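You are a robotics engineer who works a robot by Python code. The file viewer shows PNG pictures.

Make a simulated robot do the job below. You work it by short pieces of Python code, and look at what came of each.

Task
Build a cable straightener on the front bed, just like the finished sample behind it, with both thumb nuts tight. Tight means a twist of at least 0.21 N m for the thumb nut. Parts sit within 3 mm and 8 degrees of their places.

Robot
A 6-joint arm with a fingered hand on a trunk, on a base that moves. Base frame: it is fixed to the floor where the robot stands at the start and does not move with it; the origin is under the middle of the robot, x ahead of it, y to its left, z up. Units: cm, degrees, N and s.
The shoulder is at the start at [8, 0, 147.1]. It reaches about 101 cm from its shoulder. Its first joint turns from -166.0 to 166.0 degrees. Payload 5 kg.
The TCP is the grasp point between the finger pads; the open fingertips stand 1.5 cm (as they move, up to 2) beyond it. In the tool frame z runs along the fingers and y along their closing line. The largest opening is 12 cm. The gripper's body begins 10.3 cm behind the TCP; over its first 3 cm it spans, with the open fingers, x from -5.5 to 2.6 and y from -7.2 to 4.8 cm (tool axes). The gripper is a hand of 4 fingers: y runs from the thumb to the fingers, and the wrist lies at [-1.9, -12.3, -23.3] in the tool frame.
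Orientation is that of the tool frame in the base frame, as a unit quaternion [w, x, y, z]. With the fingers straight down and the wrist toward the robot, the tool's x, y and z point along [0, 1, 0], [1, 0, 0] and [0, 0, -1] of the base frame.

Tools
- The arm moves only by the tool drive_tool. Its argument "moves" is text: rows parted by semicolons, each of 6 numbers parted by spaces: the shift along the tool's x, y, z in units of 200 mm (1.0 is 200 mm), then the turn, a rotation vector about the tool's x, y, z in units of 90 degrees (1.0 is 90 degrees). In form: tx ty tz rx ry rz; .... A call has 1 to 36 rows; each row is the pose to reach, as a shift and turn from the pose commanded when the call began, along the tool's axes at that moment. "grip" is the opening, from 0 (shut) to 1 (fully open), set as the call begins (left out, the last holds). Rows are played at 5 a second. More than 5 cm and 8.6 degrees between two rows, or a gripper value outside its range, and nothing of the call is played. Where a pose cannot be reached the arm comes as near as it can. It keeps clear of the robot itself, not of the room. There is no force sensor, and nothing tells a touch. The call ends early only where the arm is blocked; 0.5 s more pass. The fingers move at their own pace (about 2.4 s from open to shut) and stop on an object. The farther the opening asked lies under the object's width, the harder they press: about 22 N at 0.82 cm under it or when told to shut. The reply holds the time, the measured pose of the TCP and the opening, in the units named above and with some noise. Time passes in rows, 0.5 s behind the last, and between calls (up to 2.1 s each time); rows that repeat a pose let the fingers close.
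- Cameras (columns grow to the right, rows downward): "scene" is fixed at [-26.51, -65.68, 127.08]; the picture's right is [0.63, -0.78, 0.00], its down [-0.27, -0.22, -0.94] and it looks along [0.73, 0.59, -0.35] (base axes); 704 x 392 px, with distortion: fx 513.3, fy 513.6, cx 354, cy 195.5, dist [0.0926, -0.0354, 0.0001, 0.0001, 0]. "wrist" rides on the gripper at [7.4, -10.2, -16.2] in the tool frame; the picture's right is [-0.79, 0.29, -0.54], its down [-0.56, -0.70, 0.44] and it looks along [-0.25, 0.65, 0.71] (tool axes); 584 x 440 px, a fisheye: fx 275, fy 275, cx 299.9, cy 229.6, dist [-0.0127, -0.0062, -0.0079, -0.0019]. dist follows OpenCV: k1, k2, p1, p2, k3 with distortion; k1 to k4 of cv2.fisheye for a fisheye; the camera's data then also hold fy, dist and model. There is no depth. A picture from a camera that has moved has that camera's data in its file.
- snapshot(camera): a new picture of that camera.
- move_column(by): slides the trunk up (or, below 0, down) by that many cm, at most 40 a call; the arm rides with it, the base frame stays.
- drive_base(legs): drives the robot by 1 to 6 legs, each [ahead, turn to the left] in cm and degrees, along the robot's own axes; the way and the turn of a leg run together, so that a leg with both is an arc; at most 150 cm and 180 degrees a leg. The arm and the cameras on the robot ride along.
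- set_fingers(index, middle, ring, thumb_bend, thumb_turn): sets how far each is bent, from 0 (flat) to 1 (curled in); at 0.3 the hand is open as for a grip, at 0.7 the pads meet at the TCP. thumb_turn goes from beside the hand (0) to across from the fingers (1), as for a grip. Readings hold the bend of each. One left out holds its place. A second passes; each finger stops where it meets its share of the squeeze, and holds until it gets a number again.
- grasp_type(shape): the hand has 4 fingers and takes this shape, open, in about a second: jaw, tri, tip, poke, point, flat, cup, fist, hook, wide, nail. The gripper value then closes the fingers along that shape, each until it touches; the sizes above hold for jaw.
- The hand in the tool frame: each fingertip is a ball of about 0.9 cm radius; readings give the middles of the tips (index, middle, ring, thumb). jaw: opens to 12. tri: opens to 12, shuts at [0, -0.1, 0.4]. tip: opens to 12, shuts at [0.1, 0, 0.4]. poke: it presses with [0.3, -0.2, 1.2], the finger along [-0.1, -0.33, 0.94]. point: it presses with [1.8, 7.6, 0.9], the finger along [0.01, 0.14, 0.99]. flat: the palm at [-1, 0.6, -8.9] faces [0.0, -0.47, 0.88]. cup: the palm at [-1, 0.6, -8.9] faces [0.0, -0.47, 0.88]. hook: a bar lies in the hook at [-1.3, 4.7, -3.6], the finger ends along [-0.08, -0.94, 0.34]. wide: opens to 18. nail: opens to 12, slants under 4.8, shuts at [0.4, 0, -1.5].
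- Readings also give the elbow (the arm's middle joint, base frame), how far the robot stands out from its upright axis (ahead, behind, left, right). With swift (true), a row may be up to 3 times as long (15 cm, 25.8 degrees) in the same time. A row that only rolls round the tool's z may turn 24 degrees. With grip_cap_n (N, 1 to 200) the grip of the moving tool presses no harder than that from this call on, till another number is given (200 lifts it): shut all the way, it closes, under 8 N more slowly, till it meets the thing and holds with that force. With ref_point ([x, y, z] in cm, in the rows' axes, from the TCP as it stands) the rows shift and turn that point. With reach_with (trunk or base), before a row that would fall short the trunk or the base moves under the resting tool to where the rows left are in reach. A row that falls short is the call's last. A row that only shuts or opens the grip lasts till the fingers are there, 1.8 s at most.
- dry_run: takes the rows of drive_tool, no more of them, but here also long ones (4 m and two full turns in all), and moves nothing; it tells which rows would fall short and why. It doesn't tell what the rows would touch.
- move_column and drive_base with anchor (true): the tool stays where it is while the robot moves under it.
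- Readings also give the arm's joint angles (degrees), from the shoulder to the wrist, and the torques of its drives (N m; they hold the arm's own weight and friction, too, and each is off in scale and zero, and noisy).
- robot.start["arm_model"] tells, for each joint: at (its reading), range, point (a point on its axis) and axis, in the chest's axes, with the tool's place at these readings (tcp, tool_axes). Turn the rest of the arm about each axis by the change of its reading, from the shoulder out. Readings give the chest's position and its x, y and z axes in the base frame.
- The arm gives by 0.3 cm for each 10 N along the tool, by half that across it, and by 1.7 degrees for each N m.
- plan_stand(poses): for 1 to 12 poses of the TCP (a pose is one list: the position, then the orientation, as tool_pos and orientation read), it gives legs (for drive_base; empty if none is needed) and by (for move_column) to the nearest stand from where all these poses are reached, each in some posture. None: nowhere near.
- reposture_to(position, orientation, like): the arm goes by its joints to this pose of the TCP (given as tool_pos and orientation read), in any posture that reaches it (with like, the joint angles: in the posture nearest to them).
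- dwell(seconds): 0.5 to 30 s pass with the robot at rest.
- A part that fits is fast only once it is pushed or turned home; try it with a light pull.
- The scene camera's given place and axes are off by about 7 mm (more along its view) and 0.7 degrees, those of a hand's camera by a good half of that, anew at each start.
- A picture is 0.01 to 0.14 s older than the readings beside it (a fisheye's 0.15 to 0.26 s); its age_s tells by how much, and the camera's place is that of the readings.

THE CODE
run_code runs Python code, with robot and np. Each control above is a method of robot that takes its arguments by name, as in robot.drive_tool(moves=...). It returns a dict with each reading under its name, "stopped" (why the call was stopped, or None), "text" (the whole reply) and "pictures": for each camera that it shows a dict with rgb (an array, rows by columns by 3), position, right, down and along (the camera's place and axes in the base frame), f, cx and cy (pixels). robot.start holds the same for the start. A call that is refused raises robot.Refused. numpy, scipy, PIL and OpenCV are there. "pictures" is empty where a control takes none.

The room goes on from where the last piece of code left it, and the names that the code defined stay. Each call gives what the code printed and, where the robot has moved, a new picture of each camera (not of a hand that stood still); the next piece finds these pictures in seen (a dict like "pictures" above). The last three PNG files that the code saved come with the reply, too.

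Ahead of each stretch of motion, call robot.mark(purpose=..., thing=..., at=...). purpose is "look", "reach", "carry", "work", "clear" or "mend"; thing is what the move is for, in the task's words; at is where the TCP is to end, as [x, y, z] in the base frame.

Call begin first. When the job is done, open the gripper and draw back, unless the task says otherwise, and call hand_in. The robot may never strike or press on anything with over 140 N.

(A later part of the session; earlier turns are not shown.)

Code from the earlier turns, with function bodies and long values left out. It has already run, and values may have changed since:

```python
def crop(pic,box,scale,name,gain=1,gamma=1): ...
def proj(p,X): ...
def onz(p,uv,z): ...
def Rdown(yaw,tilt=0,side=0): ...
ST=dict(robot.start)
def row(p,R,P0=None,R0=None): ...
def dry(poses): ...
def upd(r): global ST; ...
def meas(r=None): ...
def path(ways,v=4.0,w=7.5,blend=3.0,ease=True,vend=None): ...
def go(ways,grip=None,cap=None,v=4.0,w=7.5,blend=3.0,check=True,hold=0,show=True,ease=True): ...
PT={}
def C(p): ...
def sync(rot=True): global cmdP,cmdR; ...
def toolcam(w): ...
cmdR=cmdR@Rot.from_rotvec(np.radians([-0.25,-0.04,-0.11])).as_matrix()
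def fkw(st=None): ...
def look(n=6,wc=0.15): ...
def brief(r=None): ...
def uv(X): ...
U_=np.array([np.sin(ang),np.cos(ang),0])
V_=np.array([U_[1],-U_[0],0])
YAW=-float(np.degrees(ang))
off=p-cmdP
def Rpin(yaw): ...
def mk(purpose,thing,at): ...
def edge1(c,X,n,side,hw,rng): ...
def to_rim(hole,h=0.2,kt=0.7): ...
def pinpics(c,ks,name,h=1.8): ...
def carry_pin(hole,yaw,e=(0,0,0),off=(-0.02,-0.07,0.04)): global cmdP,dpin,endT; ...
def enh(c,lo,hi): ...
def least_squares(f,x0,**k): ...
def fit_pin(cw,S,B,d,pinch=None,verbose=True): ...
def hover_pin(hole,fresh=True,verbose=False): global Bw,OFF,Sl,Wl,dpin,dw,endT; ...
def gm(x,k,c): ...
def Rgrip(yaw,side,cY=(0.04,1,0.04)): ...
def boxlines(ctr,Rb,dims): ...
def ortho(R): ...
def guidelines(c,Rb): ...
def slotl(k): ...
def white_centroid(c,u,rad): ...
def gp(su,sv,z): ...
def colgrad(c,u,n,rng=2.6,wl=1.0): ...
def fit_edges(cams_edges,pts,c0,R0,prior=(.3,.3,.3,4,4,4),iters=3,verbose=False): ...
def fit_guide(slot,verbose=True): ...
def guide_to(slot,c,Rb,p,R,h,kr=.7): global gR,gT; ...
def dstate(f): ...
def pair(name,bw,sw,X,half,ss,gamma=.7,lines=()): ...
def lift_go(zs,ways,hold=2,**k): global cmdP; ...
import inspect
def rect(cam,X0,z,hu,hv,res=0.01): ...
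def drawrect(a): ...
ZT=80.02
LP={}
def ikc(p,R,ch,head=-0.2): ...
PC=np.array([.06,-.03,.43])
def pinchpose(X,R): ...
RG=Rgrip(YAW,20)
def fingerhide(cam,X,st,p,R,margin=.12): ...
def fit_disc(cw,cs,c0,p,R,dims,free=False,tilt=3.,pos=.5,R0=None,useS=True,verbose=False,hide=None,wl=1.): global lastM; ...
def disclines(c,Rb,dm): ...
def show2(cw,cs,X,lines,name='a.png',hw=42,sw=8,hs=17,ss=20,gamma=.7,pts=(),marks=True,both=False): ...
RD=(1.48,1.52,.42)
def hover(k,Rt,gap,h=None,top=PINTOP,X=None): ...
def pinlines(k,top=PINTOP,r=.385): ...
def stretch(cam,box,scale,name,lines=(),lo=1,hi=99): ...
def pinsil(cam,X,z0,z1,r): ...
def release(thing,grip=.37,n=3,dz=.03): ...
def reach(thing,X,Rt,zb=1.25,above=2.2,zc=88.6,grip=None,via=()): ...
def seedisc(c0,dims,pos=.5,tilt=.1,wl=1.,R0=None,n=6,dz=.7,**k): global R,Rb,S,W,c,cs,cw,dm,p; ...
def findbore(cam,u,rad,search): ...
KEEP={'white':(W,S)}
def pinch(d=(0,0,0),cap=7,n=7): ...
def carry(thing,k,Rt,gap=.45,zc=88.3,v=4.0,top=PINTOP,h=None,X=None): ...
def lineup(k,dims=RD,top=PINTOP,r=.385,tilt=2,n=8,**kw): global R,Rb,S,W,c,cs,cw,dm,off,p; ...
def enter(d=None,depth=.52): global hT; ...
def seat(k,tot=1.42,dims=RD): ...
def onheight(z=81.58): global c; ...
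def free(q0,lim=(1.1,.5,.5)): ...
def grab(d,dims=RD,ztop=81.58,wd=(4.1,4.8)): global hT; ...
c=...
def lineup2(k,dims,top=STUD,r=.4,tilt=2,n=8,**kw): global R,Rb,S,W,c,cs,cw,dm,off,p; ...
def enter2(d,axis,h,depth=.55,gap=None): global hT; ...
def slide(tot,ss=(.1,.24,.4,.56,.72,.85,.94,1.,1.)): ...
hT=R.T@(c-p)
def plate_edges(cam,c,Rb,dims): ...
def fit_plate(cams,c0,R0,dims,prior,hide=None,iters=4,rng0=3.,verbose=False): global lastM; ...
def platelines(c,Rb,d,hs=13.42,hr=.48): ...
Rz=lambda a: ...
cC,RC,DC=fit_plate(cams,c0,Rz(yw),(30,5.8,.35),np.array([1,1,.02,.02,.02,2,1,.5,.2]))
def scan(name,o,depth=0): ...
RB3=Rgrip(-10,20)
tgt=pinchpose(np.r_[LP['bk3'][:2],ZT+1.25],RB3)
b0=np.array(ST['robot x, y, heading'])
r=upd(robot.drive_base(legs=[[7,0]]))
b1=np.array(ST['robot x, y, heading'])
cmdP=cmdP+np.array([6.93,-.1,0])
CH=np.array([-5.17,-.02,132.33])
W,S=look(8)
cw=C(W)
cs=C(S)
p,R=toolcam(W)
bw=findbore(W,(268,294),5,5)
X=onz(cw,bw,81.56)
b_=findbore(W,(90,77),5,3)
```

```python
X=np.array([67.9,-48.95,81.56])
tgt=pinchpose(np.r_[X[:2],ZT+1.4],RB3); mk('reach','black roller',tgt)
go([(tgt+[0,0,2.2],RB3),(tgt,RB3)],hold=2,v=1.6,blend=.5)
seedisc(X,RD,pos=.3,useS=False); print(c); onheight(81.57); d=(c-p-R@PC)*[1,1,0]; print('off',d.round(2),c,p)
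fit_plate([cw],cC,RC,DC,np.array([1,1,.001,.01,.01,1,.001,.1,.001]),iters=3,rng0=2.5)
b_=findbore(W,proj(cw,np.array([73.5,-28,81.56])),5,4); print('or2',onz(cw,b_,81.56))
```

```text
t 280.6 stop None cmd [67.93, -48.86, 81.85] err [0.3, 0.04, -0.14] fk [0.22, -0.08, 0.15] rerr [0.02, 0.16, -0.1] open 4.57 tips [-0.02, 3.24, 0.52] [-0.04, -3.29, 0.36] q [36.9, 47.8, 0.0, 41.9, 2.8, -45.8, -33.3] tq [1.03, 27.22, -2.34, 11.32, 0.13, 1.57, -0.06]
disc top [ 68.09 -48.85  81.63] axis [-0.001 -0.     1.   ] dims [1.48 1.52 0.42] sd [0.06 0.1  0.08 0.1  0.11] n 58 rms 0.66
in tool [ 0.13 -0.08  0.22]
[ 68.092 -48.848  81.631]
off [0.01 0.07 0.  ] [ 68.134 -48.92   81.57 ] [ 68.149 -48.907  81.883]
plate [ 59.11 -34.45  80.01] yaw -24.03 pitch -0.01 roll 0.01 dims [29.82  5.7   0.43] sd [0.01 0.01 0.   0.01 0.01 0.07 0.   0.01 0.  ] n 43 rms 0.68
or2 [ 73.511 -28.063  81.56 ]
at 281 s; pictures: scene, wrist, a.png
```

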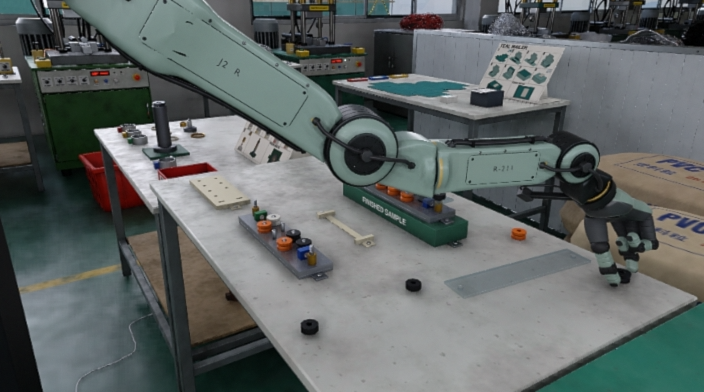

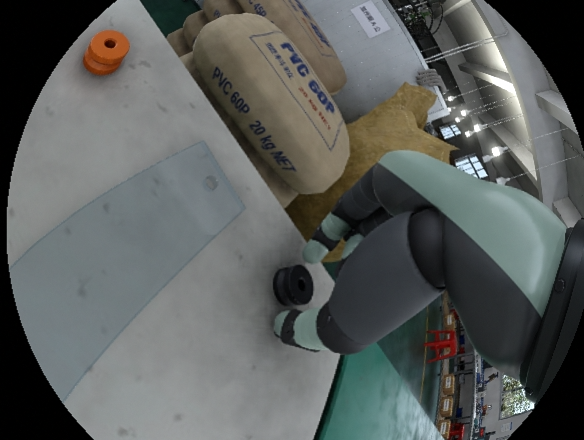

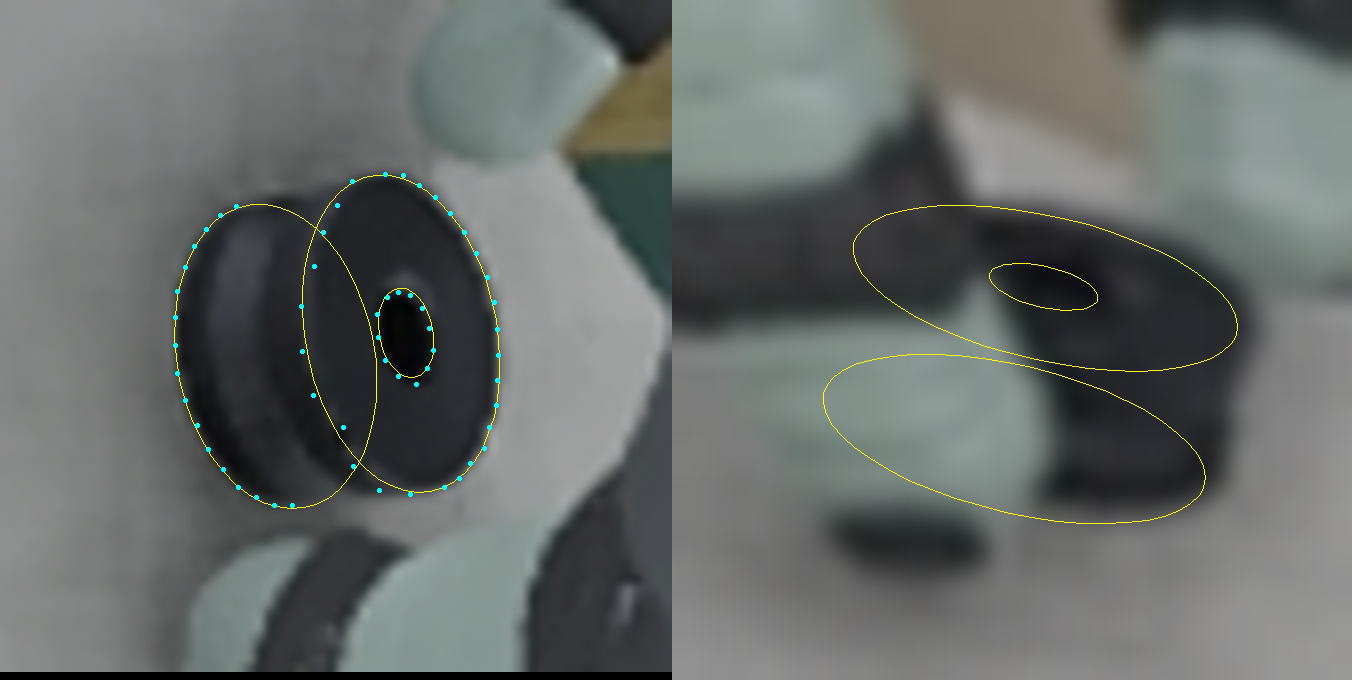

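```python
cmdP=cmdP+np.array([.2,0,0]); CH=np.array([-4.95,-.02,132.33]); KEEP['bk3']=(W,S); LP['or2']=np.array([73.55,-28.05,81.56])
if grab(d*.6+[0,0,-.17],ztop=81.57):
    carry('black roller','h_b2',RB3,zc=88.3,gap=.45,v=4.5)
    lineup('h_b2')
```

```text
t 282.4 stop None cmd [68.13, -48.82, 81.68] err [0.05, 0.01, -0.02] fk [-0.07, -0.11, 0.17] rerr [0.02, 0.16, -0.1] open 2.33 tips [0.12, 1.86, 0.51] [-0.03, -2.48, 0.43] q [36.9, 47.8, 0.0, 41.6, 2.7, -45.6, -33.3] tq [0.65, 25.95, -2.01, 9.97, 0.1, 1.29, 0.06]
disc top [ 67.99 -48.82  81.54] axis [-0.023  0.012  1.   ] dims [1.48 1.52 0.42] sd [0.06 0.1  0.09 0.78 1.1 ] n 47 rms 0.85
in tool [ 0.11 -0.15  0.19]
hT [ 0.13 -0.18  0.15] tip distance 4.34
t 287.1 stop None cmd [41.52, 9.53, 85.66] err [-0.19, -0.14, 0.0] fk [-0.26, -0.11, 0.04] rerr [0.09, 0.07, -0.11] open 2.32 tips [0.12, 1.86, 0.51] [-0.07, -2.4, 0.44] q [-34.7, -3.1, 0.0, 127.5, -41.3, -101.5, 22.5] tq [1.37, 7.96, -1.85, 9.79, -1.2, 1.07, 0.01]
disc top [41.21  9.68 85.49] axis [-0.012  0.014  1.   ] dims [1.46 1.52 0.41] sd [0.02 0.02 0.02 0.67 0.86] n 75 rms 0.77
in tool [ 0.24 -0.18  0.07] off uvz [-0.07 -0.19  0.43]
at 287 s; pictures: scene, wrist, a.png, b.png
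```

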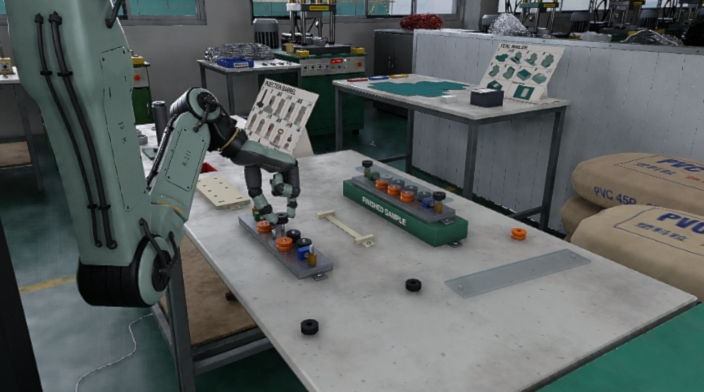

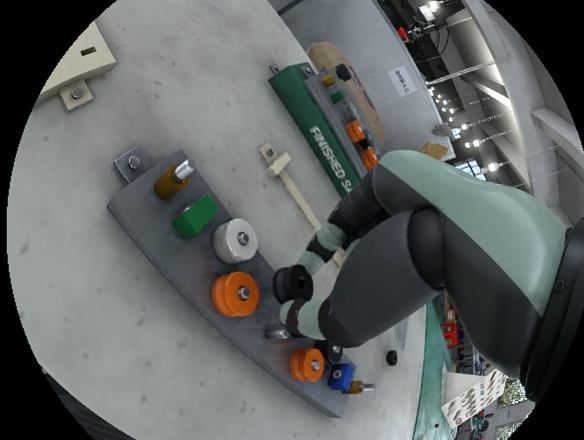

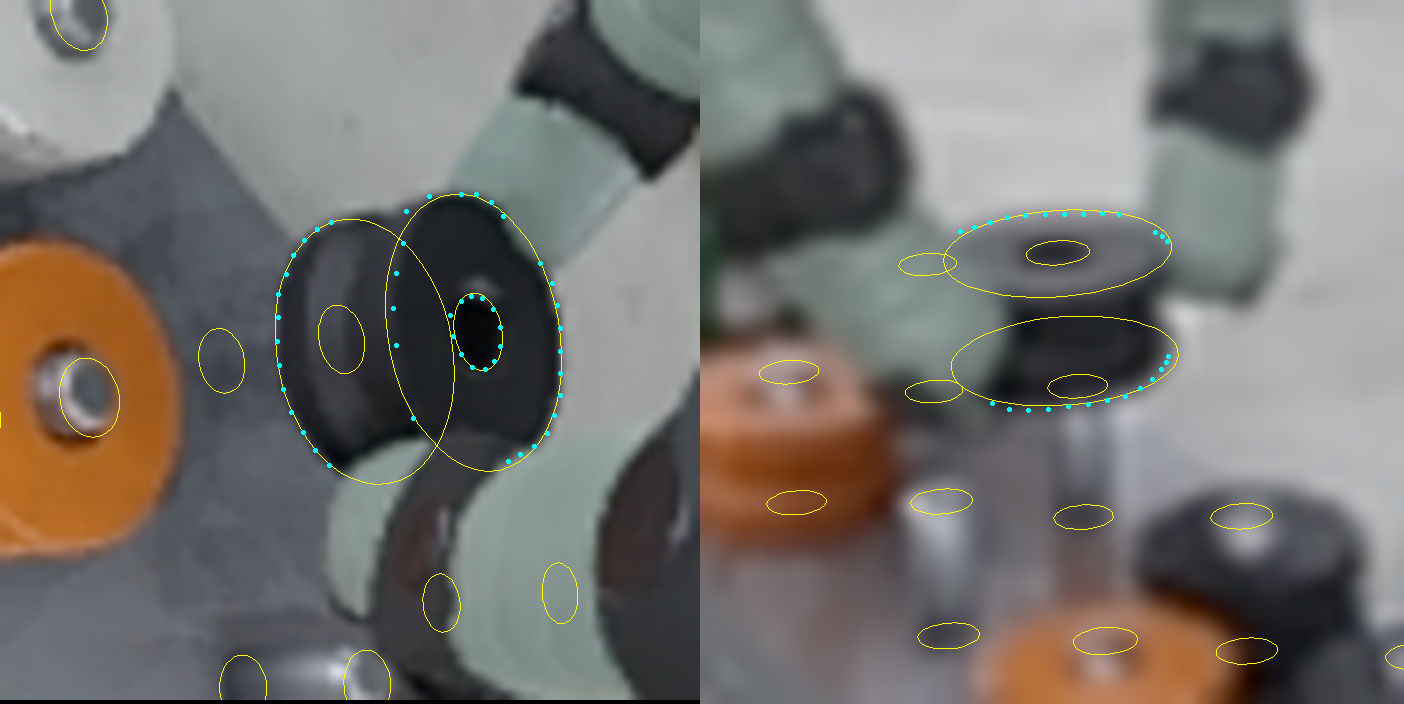

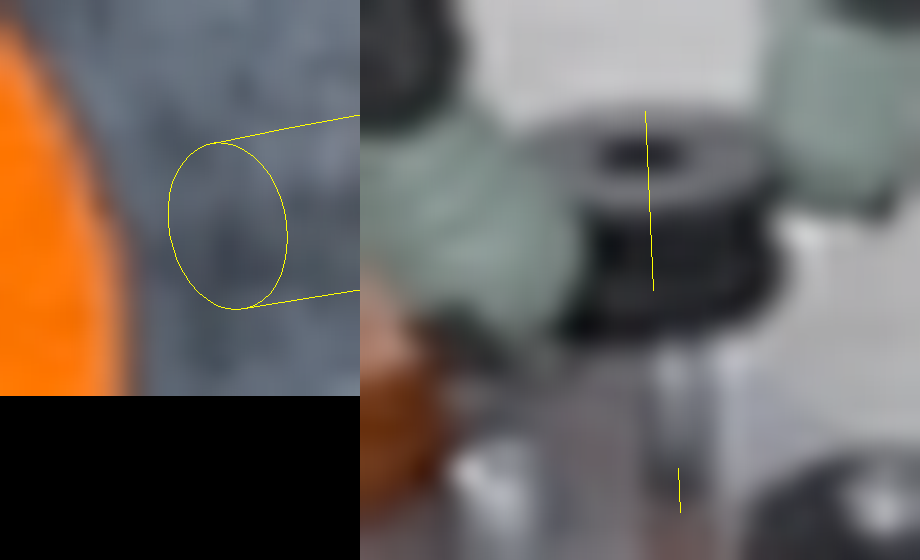

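```python
cmdP=cmdP+np.array([-.13,-.06,0])
q0=np.array(ST['joint torques'])
enter(.05*U_+.22*V_)
if free(q0): seat('h_b2',tot=cmdP[2]-83.22)
```

```text
t 288.6 stop None cmd [41.62, 9.45, 84.7] err [-0.07, -0.09, 0.01] fk [-0.07, 0.04, 0.3] rerr [0.12, 0.24, -0.04] open 2.32 tips [0.12, 1.86, 0.51] [-0.07, -2.4, 0.44] q [-34.5, -3.3, 0.0, 126.4, -41.0, -100.3, 23.2] tq [1.01, 7.72, -1.91, 10.15, -1.35, 1.02, -0.02]
tips moved [[0.0, 0.0, 0.0], [0.0, 0.0, 0.0]] dtq [-0.36 -0.24 -0.06  0.36 -0.15 -0.05 -0.03]
RESISTANCE [-0.36 -0.24 -0.06  0.36 -0.15 -0.05 -0.03]
at 289 s; pictures: scene, wrist
```

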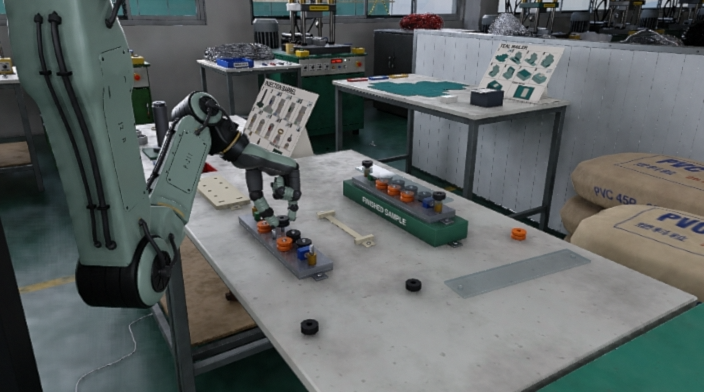

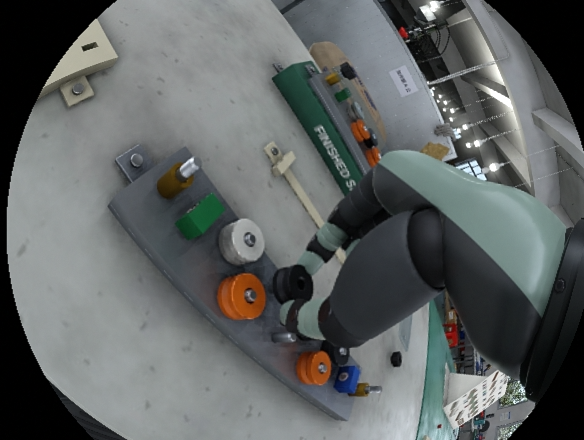

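```python
h0=hT.copy(); lineup('h_b2')
if off[2]<-.3 and np.linalg.norm(R.T@(c-p)-h0)<.2: seat('h_b2',tot=cmdP[2]-83.22)
```

```text
disc top [41.45  9.72 84.72] axis [-0.012  0.011  1.   ] dims [1.46 1.51 0.41] sd [0.02 0.02 0.02 0.67 0.84] n 76 rms 0.79
in tool [ 0.25 -0.2   0.04] off uvz [ 0.04  0.02 -0.34]
t 290.1 stop None cmd [41.62, 9.45, 83.22] err [-0.04, -0.1, 0.15] fk [-0.06, -0.06, 0.2] rerr [0.12, 0.24, -0.04] open 2.23 tips [0.21, 1.96, 0.51] [-0.07, -2.4, 0.44] q [-34.3, -4.3, 0.0, 124.5, -40.6, -98.1, 24.9] tq [1.08, 7.08, -1.95, 9.44, -1.21, 0.75, -0.08]
tips moved [[0.09, 0.1, 0.0], [0.0, 0.0, 0.0]] dtq [ 0.07 -0.64 -0.04 -0.71  0.14 -0.27 -0.06]
disc top [41.29  9.82 83.39] axis [-0.004 -0.007  1.   ] dims [1.47 1.52 0.37] sd [0.02 0.03 0.03 0.72 0.88] n 77 rms 1.47
in tool [ 0.32 -0.38 -0.17]
off uvz [ 0.11 -0.19  0.2 ]
at 290 s; pictures: scene, wrist, b.png, a.png
```

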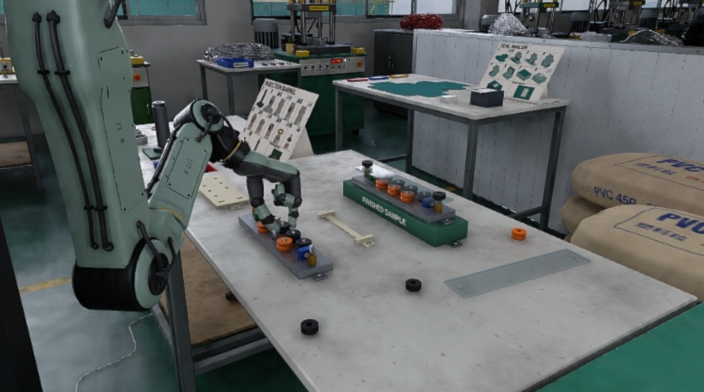

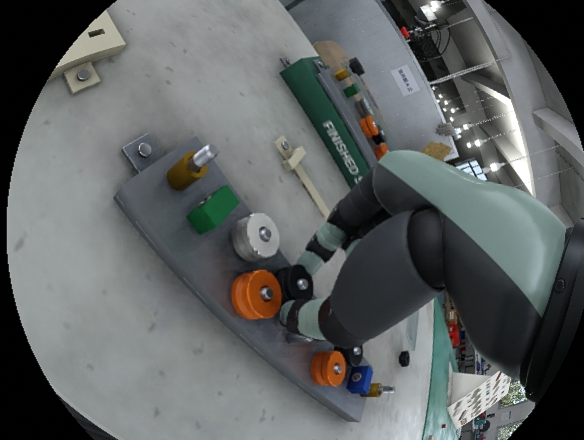

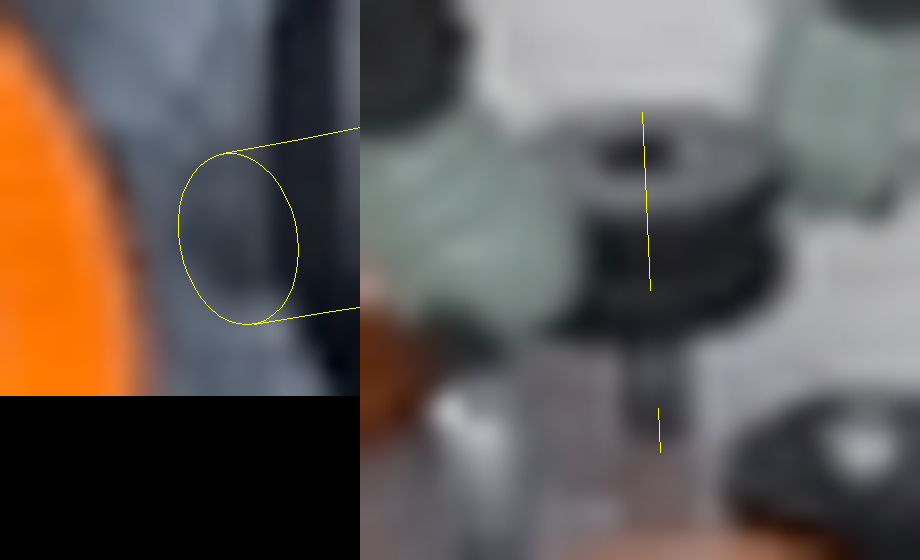

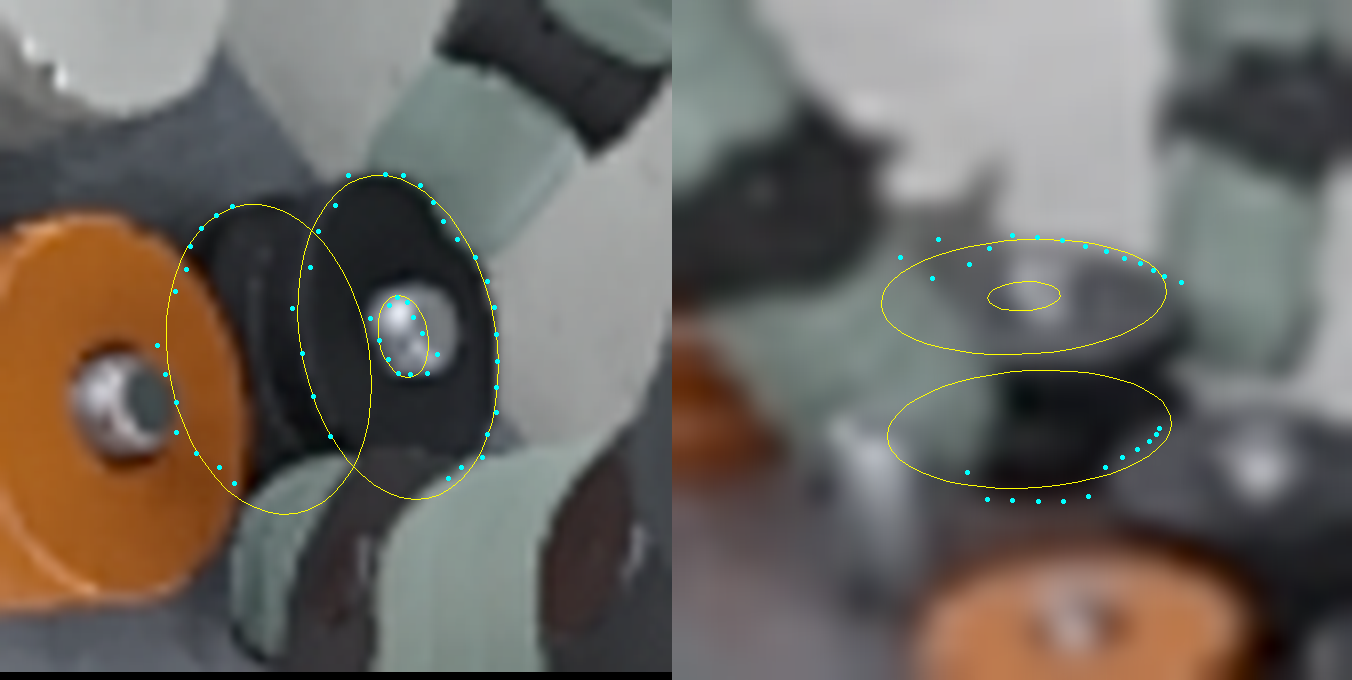

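```python
RO=Rgrip(YAW,8)
release('black roller',grip=.37)
tgt=pinchpose(np.r_[LP['or2'][:2],ZT+1.25],RO); mk('reach','orange roller',tgt)
go([(np.r_[cmdP[:2],88.6],cmdR),(np.array([54.5,-23.5,88.3]),RO),(tgt+[0,0,4],RO),(tgt,RO)],hold=2,v=4.5,blend=4)
seedisc(LP['or2'],RD,pos=.3,useS=False); onheight(81.57); d=(c-p-R@PC)*[1,1,0]; print('off',d.round(2),c,p)
```

```text
t 296.2 stop None cmd [73.56, -28.05, 81.71] err [-0.12, 0.05, 0.0] fk [-0.08, -0.06, 0.23] rerr [0.12, 0.2, -0.01] open 4.69 tips [-0.01, 3.07, 0.45] [-0.09, -3.06, 0.29] q [20.6, 38.6, 0.0, 60.7, -6.9, -59.8, -1.6] tq [0.78, 23.95, -2.27, 11.13, -0.34, 1.43, 0.04]
disc top [ 73.43 -28.18  81.66] axis [-0.  0.  1.] dims [1.49 1.51 0.42] sd [0.06 0.11 0.12 0.1  0.1 ] n 54 rms 0.79
in tool [-0.11 -0.03  0.15]
off [-0.01 -0.2   0.  ] [ 73.47  -28.257  81.57 ] [ 73.493 -28.063  81.789]
at 296 s; pictures: scene, wrist, a.png
```

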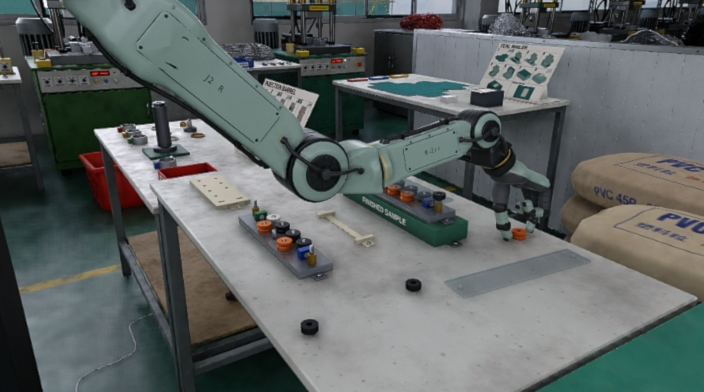

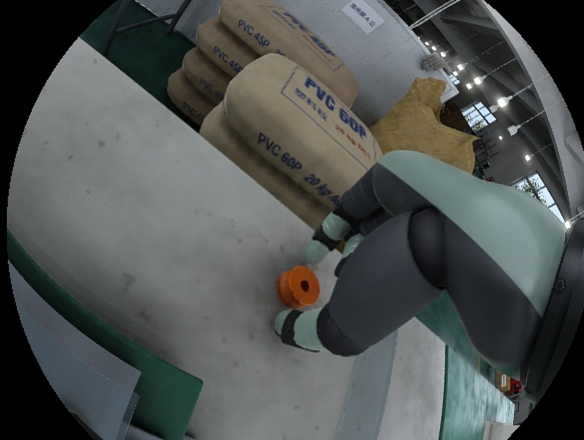

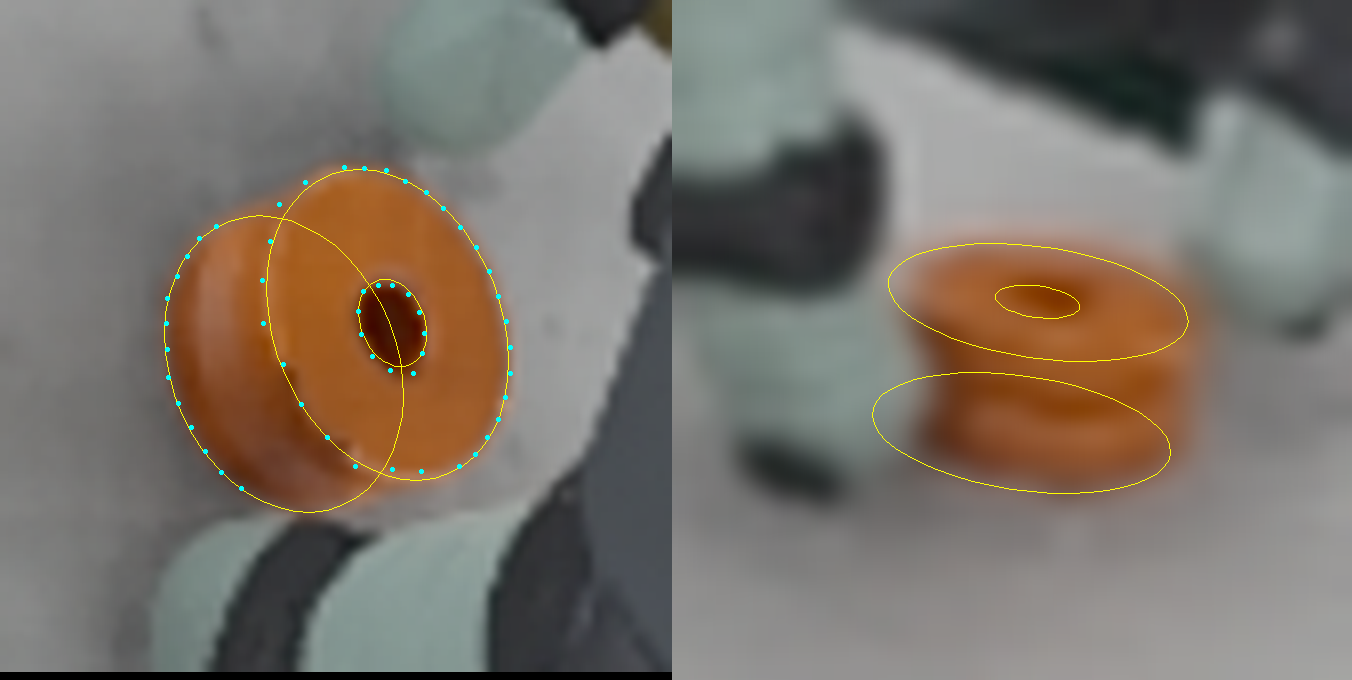

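```python
if grab(np.array([0,-.16,-.07]),ztop=81.58):
    tgt=hover('h_f2',RO,.45)-[0,0,.08]
    mk('carry','orange roller',tgt+[0,0,-2.3])
    lift_go([.5,1.3],[(cmdP+[0,0,4.6],cmdR),(np.array([54.5,-23.5,88.0]),RO),(np.r_[tgt[:2],88],RO),(tgt,RO)],v=4.5,blend=4)
    lineup('h_f2')
```

```text
t 298.1 stop None cmd [73.56, -28.21, 81.64] err [-0.03, -0.01, 0.13] fk [-0.02, 0.12, 0.21] rerr [0.34, 0.07, -0.03] open 2.56 tips [0.01, 2.08, 0.46] [-0.1, -2.43, 0.31] q [20.6, 38.8, 0.0, 60.2, -6.8, -59.6, -1.7] tq [0.97, 23.84, -2.27, 10.85, -0.28, 1.5, 0.05]
disc top [ 73.44 -28.17  81.61] axis [-0.019  0.012  1.   ] dims [1.48 1.52 0.41] sd [0.05 0.09 0.1  0.73 0.97] n 46 rms 0.87
in tool [-0.03 -0.11  0.16]
hT [-0.04 -0.09  0.19] tip distance 4.51
t 302.5 stop None cmd [37.93, 8.36, 85.61] err [-0.04, 0.01, 0.23] fk [-0.01, -0.07, 0.35] rerr [0.12, 0.2, -0.01] open 2.6 tips [0.01, 2.08, 0.46] [-0.14, -2.27, 0.3] q [-31.9, -9.2, 0.0, 135.7, -35.5, -102.2, 34.2] tq [1.54, 5.36, -1.88, 9.63, -1.09, 1.14, 0.1]
disc top [37.84  8.39 85.78] axis [-0.036  0.001  0.999] dims [1.48 1.52 0.42] sd [0.02 0.02 0.02 0.73 1.02] n 78 rms 1.31
in tool [ 0.02 -0.11  0.07] off uvz [0.07 0.04 0.72]
at 303 s; pictures: scene, wrist, a.png, b.png
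```

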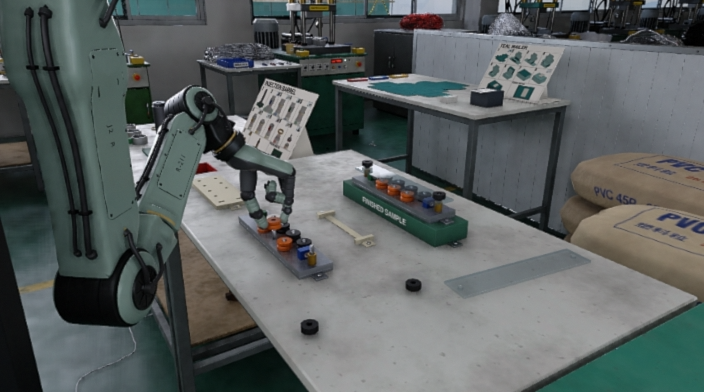

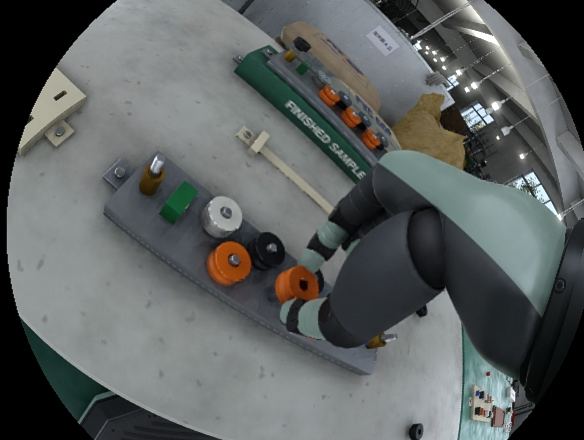

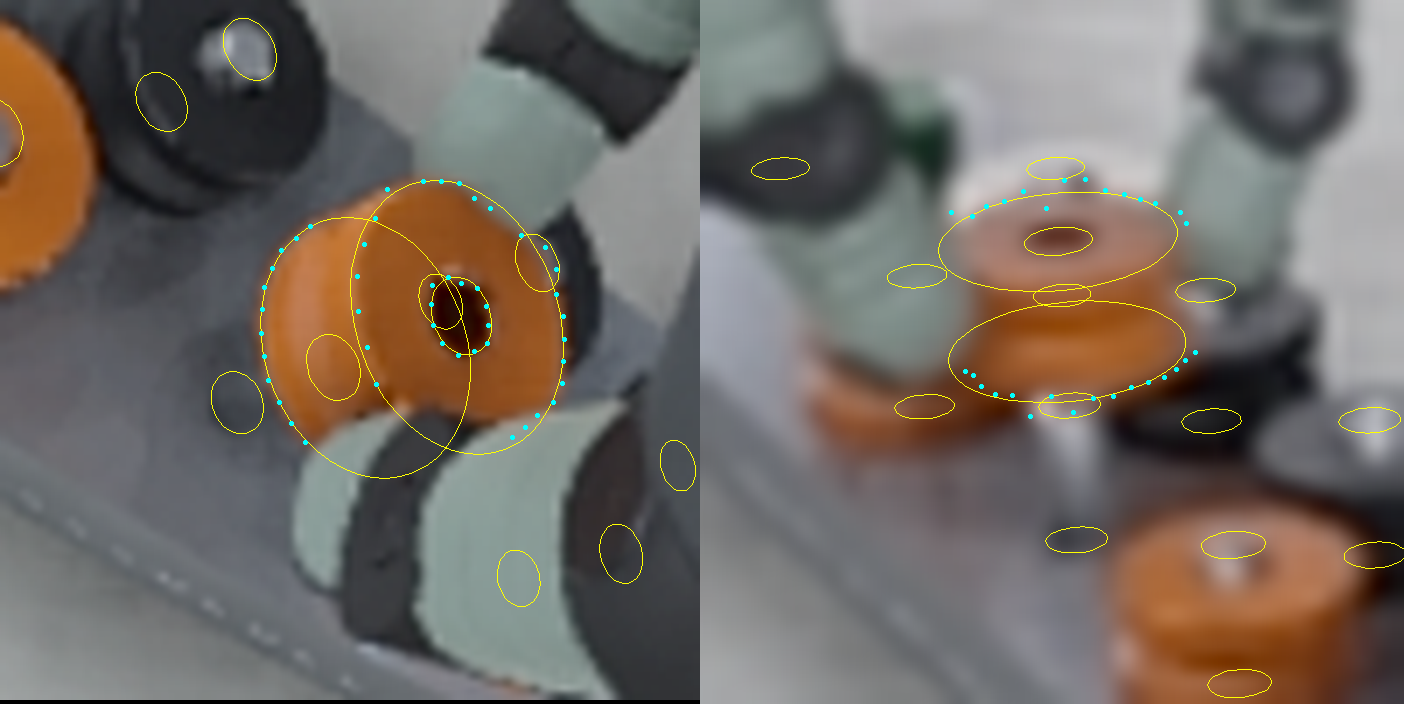

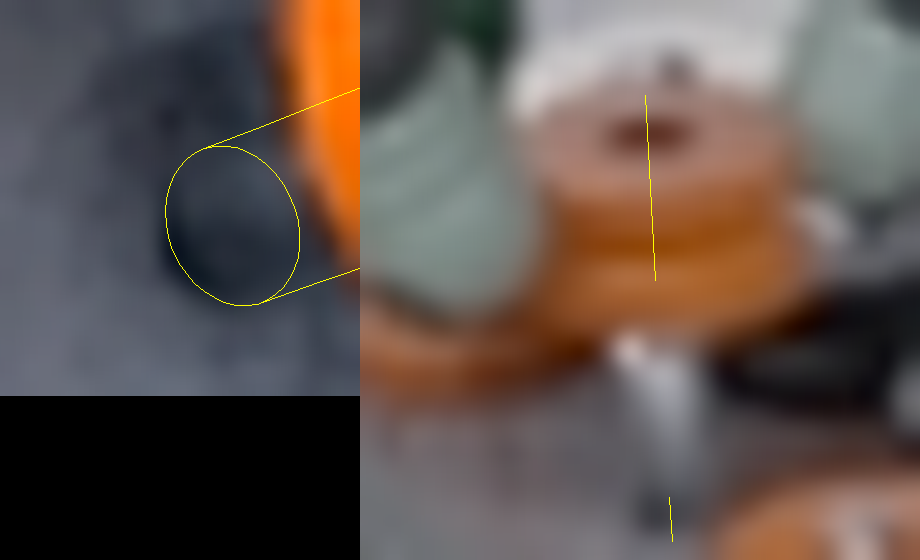

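```python
def free(q0,lim=(1.1,.5,.5)):
    q=np.array(ST['joint torques'])-q0; ez=((fkw()[0]+meas()[0])/2-cmdP)[2]; ok=abs(q[3])<lim[0] and abs(q[4])<lim[1] and abs(q[5])<lim[2] and ez<.36
    print('free' if ok else 'RESISTANCE',q,round(ez,2)); return ok
q0=np.array(ST['joint torques'])
enter(-.06*U_-.02*V_,depth=.45)
if free(q0): seat('h_f2',tot=cmdP[2]-83.14)
```

```text
t 304.0 stop None cmd [37.89, 8.31, 84.44] err [0.04, -0.2, 0.11] fk [0.01, -0.09, 0.28] rerr [0.12, 0.2, -0.01] open 2.6 tips [0.01, 2.08, 0.46] [-0.14, -2.27, 0.3] q [-31.7, -10.4, 0.0, 134.4, -35.0, -99.9, 35.5] tq [1.62, 4.91, -1.58, 9.89, -1.16, 1.08, 0.01]
tips moved [[0.0, 0.0, 0.0], [0.0, 0.0, 0.0]] dtq [ 0.08 -0.45  0.3   0.26 -0.07 -0.06 -0.09]
free [ 0.08 -0.45  0.3   0.26 -0.07 -0.06 -0.09] 0.2
t 305.3 stop None cmd [37.89, 8.31, 83.14] err [0.04, -0.11, 0.08] fk [-0.07, -0.03, 0.36] rerr [0.12, 0.2, -0.01] open 2.63 tips [0.01, 2.08, 0.46] [0.02, -2.24, 0.29] q [-31.9, -11.3, 0.0, 132.9, -34.9, -98.1, 37.1] tq [0.54, 4.44, -2.02, 10.14, -1.24, 0.95, 0.01]
tips moved [[0.0, 0.0, 0.0], [0.16, 0.03, -0.01]] dtq [-1.08 -0.47 -0.44  0.25 -0.08 -0.13  0.  ]
disc top [37.79  8.48 83.41] axis [0.075 0.036 0.997] dims [1.46 1.52 0.34] sd [0.02 0.02 0.02 0.82 1.03] n 74 rms 1.54
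in tool [ 0.17 -0.16 -0.1 ]
off uvz [ 0.04 -0.18  0.22]
at 305 s; pictures: scene, wrist, a.png
```

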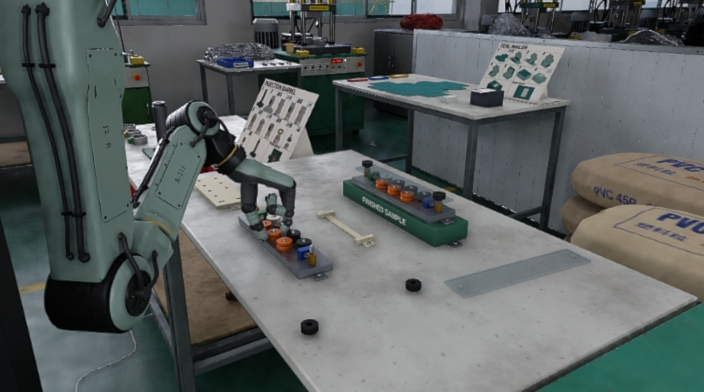

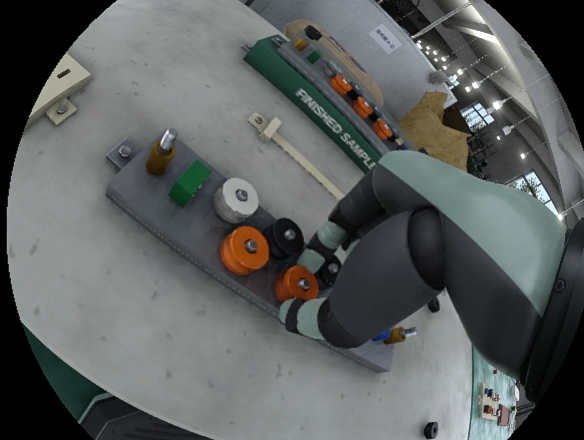

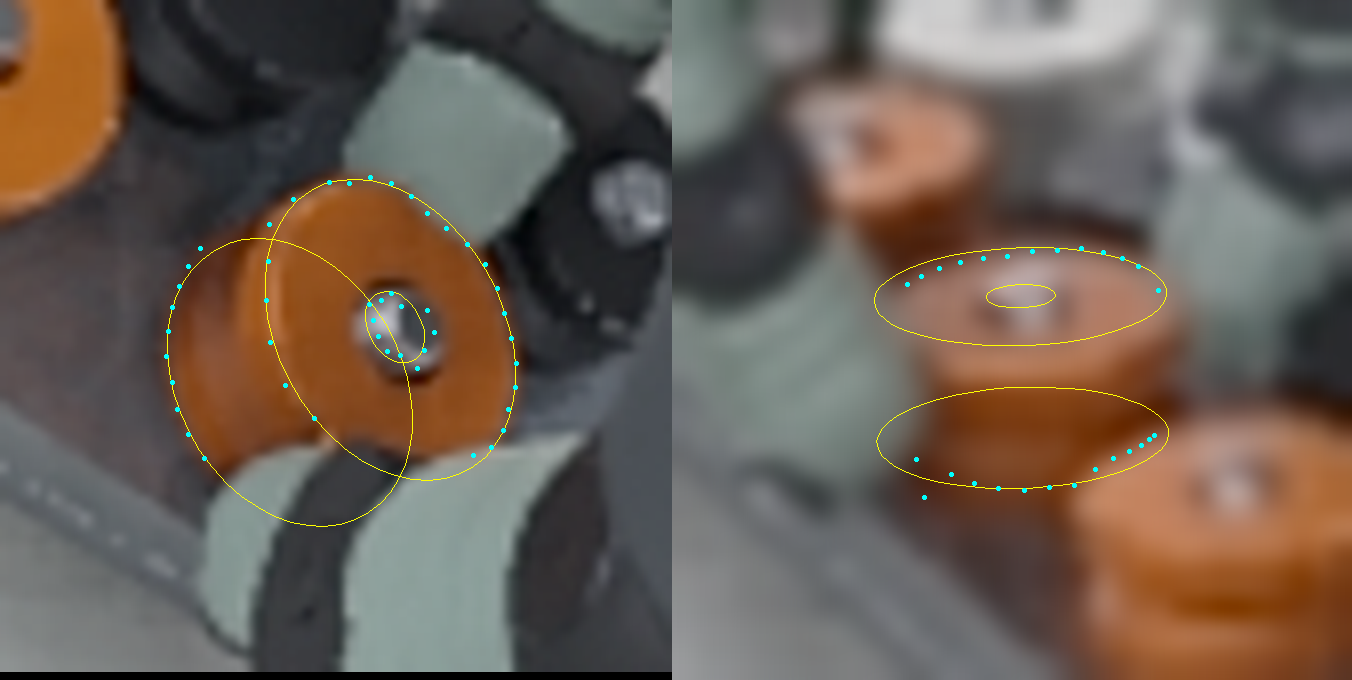

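```python
W,S=look(12)
crop(W,(240,15,420,165),7,'a.png',gamma=.7)
crop(S,(335,150,475,235),10,'b.png',gamma=.7)
crop(KEEP['or1'][0],(250,0,390,125),8,'c.png',gamma=.7)
```

```text
at 305 s; pictures: a.png, b.png, c.png
```

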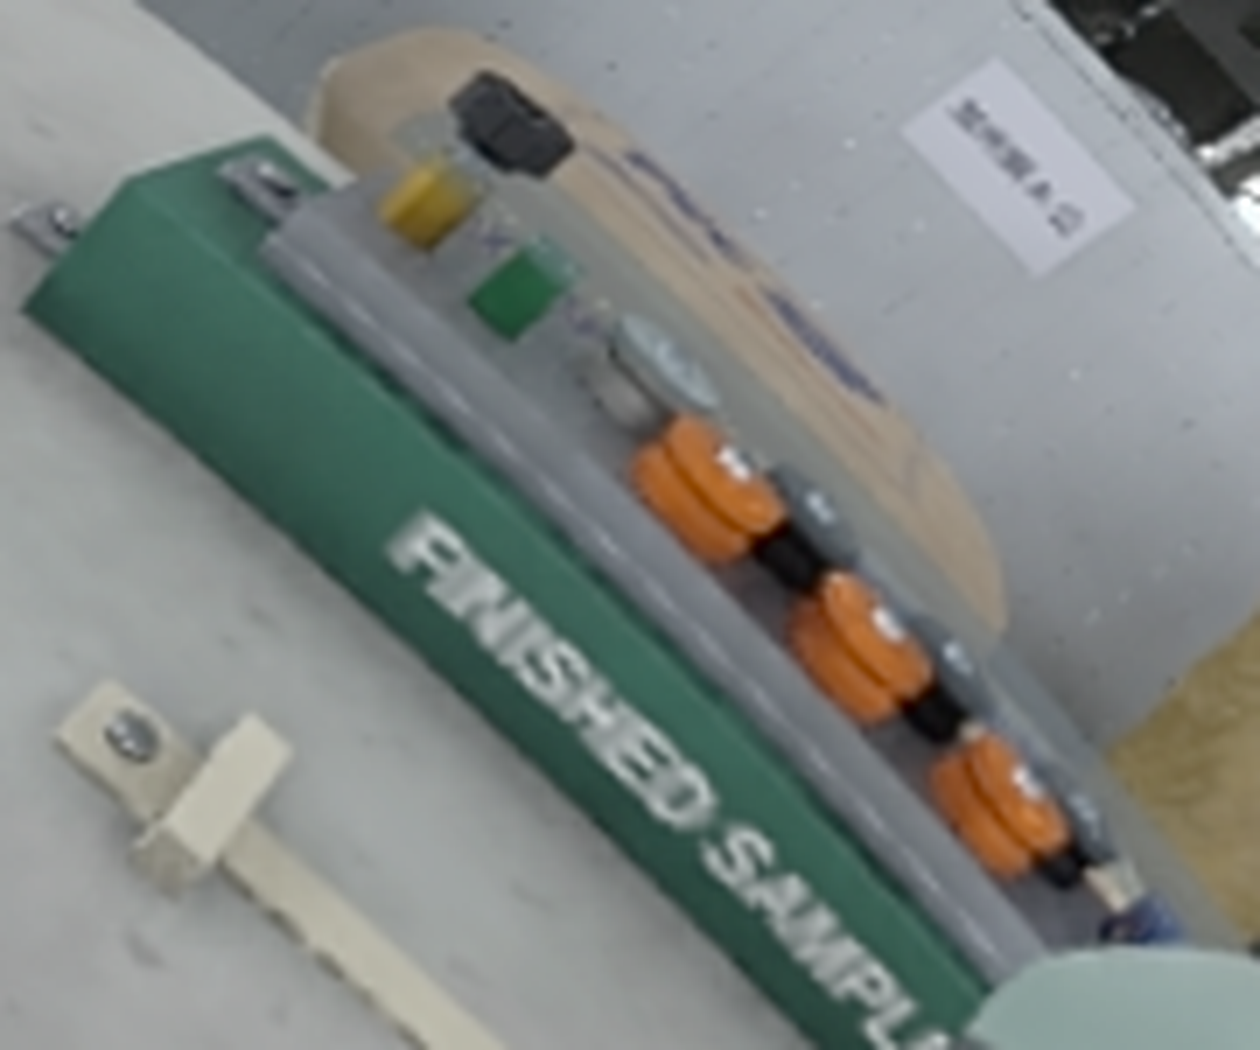

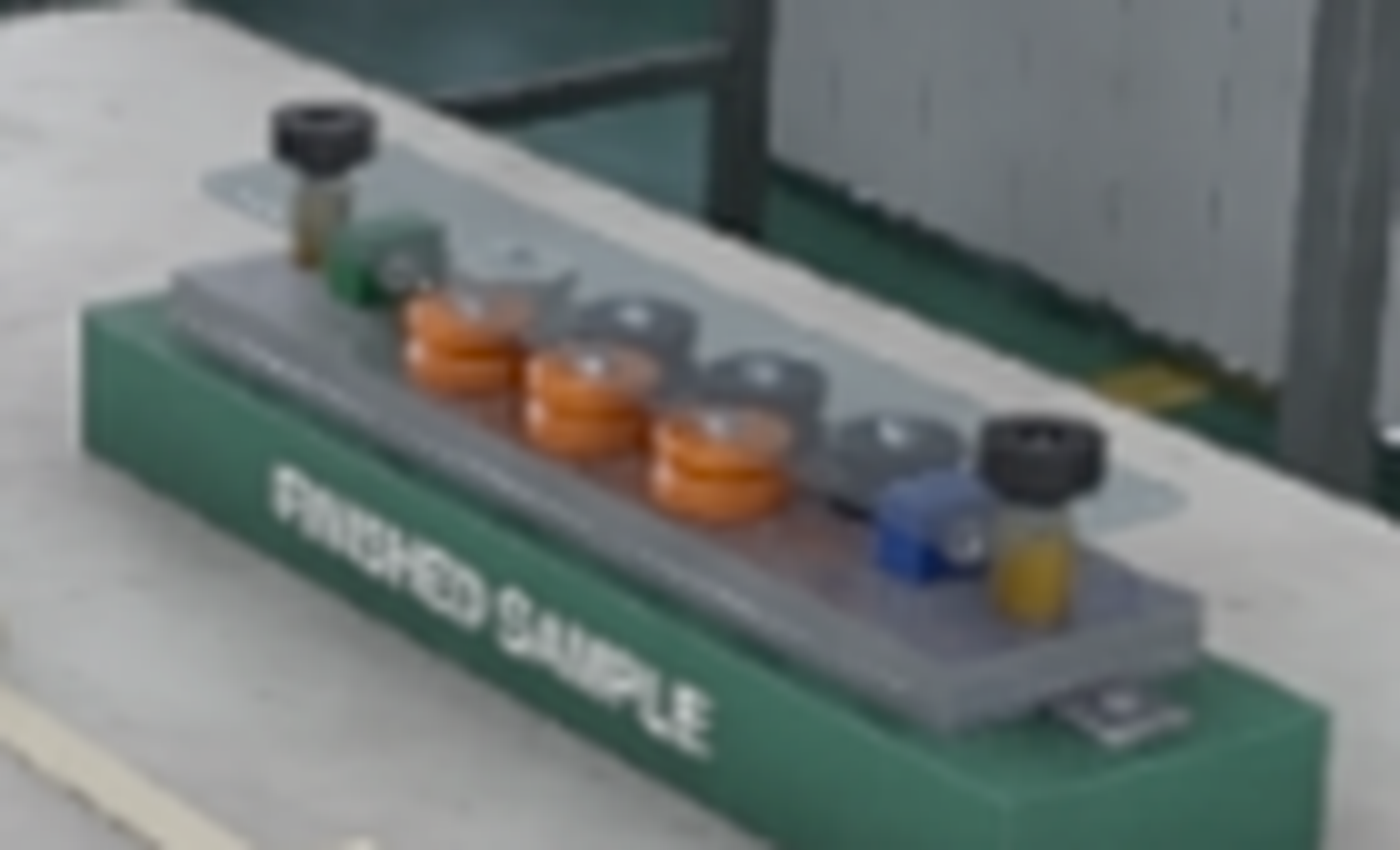

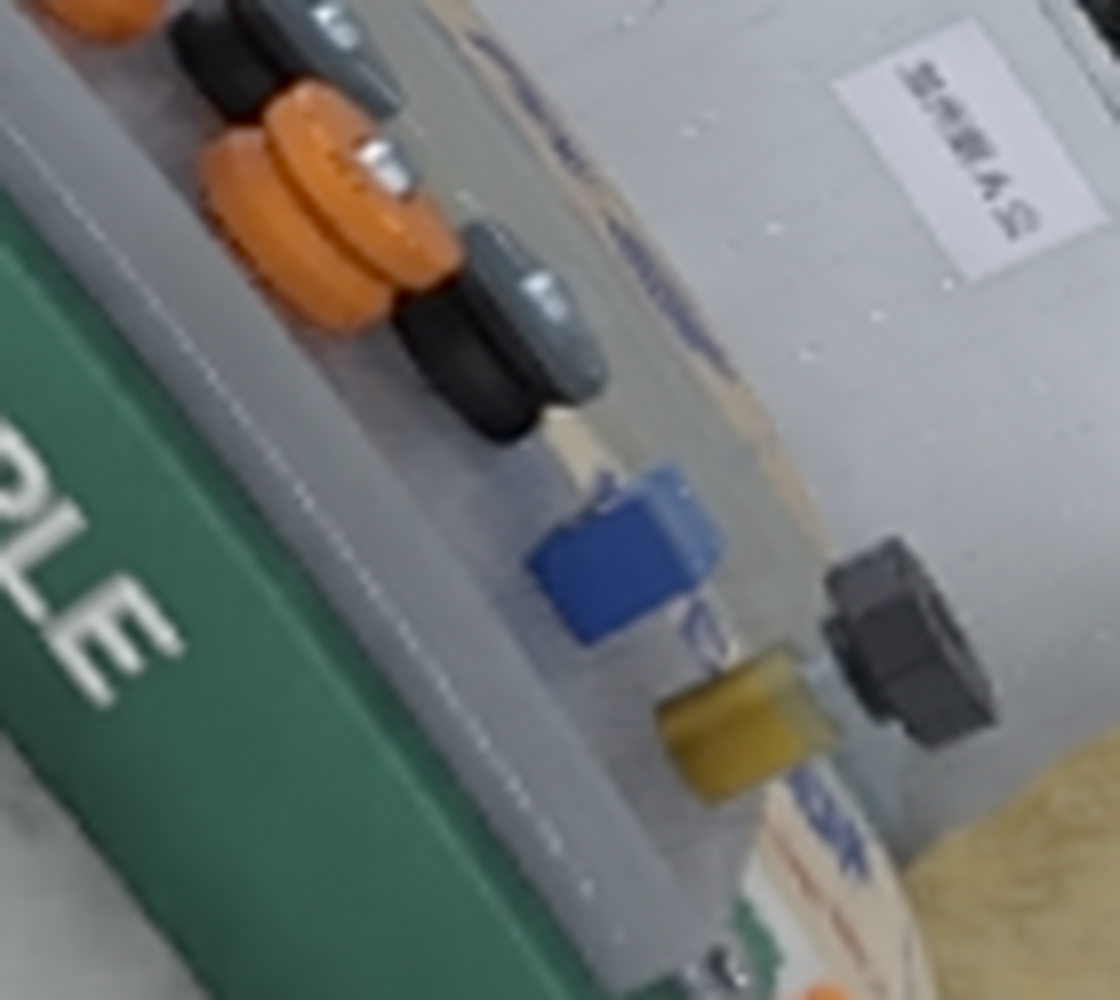

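```python
cC=np.array([59.12,-34.40,80.01]); YC=-23.95; DC=np.array([29.82,5.68,.42]); RC=Rz(YC)
RN=Rdown(YC-90)
NC=np.array([.36,-.05,0])
tgt=np.r_[cC[:2],82.4]-RN@NC
release('orange roller',grip=.32)
go([(np.r_[cmdP[:2],89.0],cmdR)],v=2.5,show=False)
ps=path([(np.array([52.5,-23.,88.3]),Rdown(-88)),(tgt+[0,0,3],RN),(tgt,RN)],4.5,7.5,3)
print(len(ps),dry(ps).get('would fall short'))
mk('reach','clear cover',tgt-[0,0,3])
r=upd(robot.grasp_type(shape='nail')); print(r['fingertips'],r['opening'])
go([(np.array([52.5,-23.,88.3]),Rdown(-88)),(tgt+[0,0,3],RN),(tgt,RN)],grip=.52,v=4.5,blend=3,hold=2)
print(ST['fingertips'],ST['bend'])
W,S=look(8); cw=C(W); cs=C(S); p,R=toolcam(W)
u=proj(cs,p).astype(int); crop(S,(u[0]-50,u[1]-55,u[0]+50,u[1]+25),10,'a.png',gamma=.7)
```

```text
16 None
[[0.03, 6.64, 0.4], [-1.1, -0.44, -5.5], [-3.36, -0.83, -6.51], [0.01, -6.93, 0.38]] 11.91
t 313.1 stop None cmd [58.77, -34.3, 82.4] err [0.01, -0.26, 0.07] fk [-0.01, -0.17, 0.17] rerr [0.14, 0.09, -0.05] open 6.23 tips [0.0, 4.0, -0.4] [-0.01, -4.1, -0.41] q [20.6, 39.6, 0.0, 60.8, -37.5, -100.1, 86.1] tq [0.43, 23.6, -1.78, 10.12, -1.6, 0.25, -0.07]
[[0.0, 4.0, -0.4], [-1.1, -0.44, -5.5], [-3.36, -0.83, -6.51], [-0.01, -4.1, -0.41]] [0.52, 0.93, 0.95, 0.44, 1.0]
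at 313 s; pictures: scene, wrist, a.png
```

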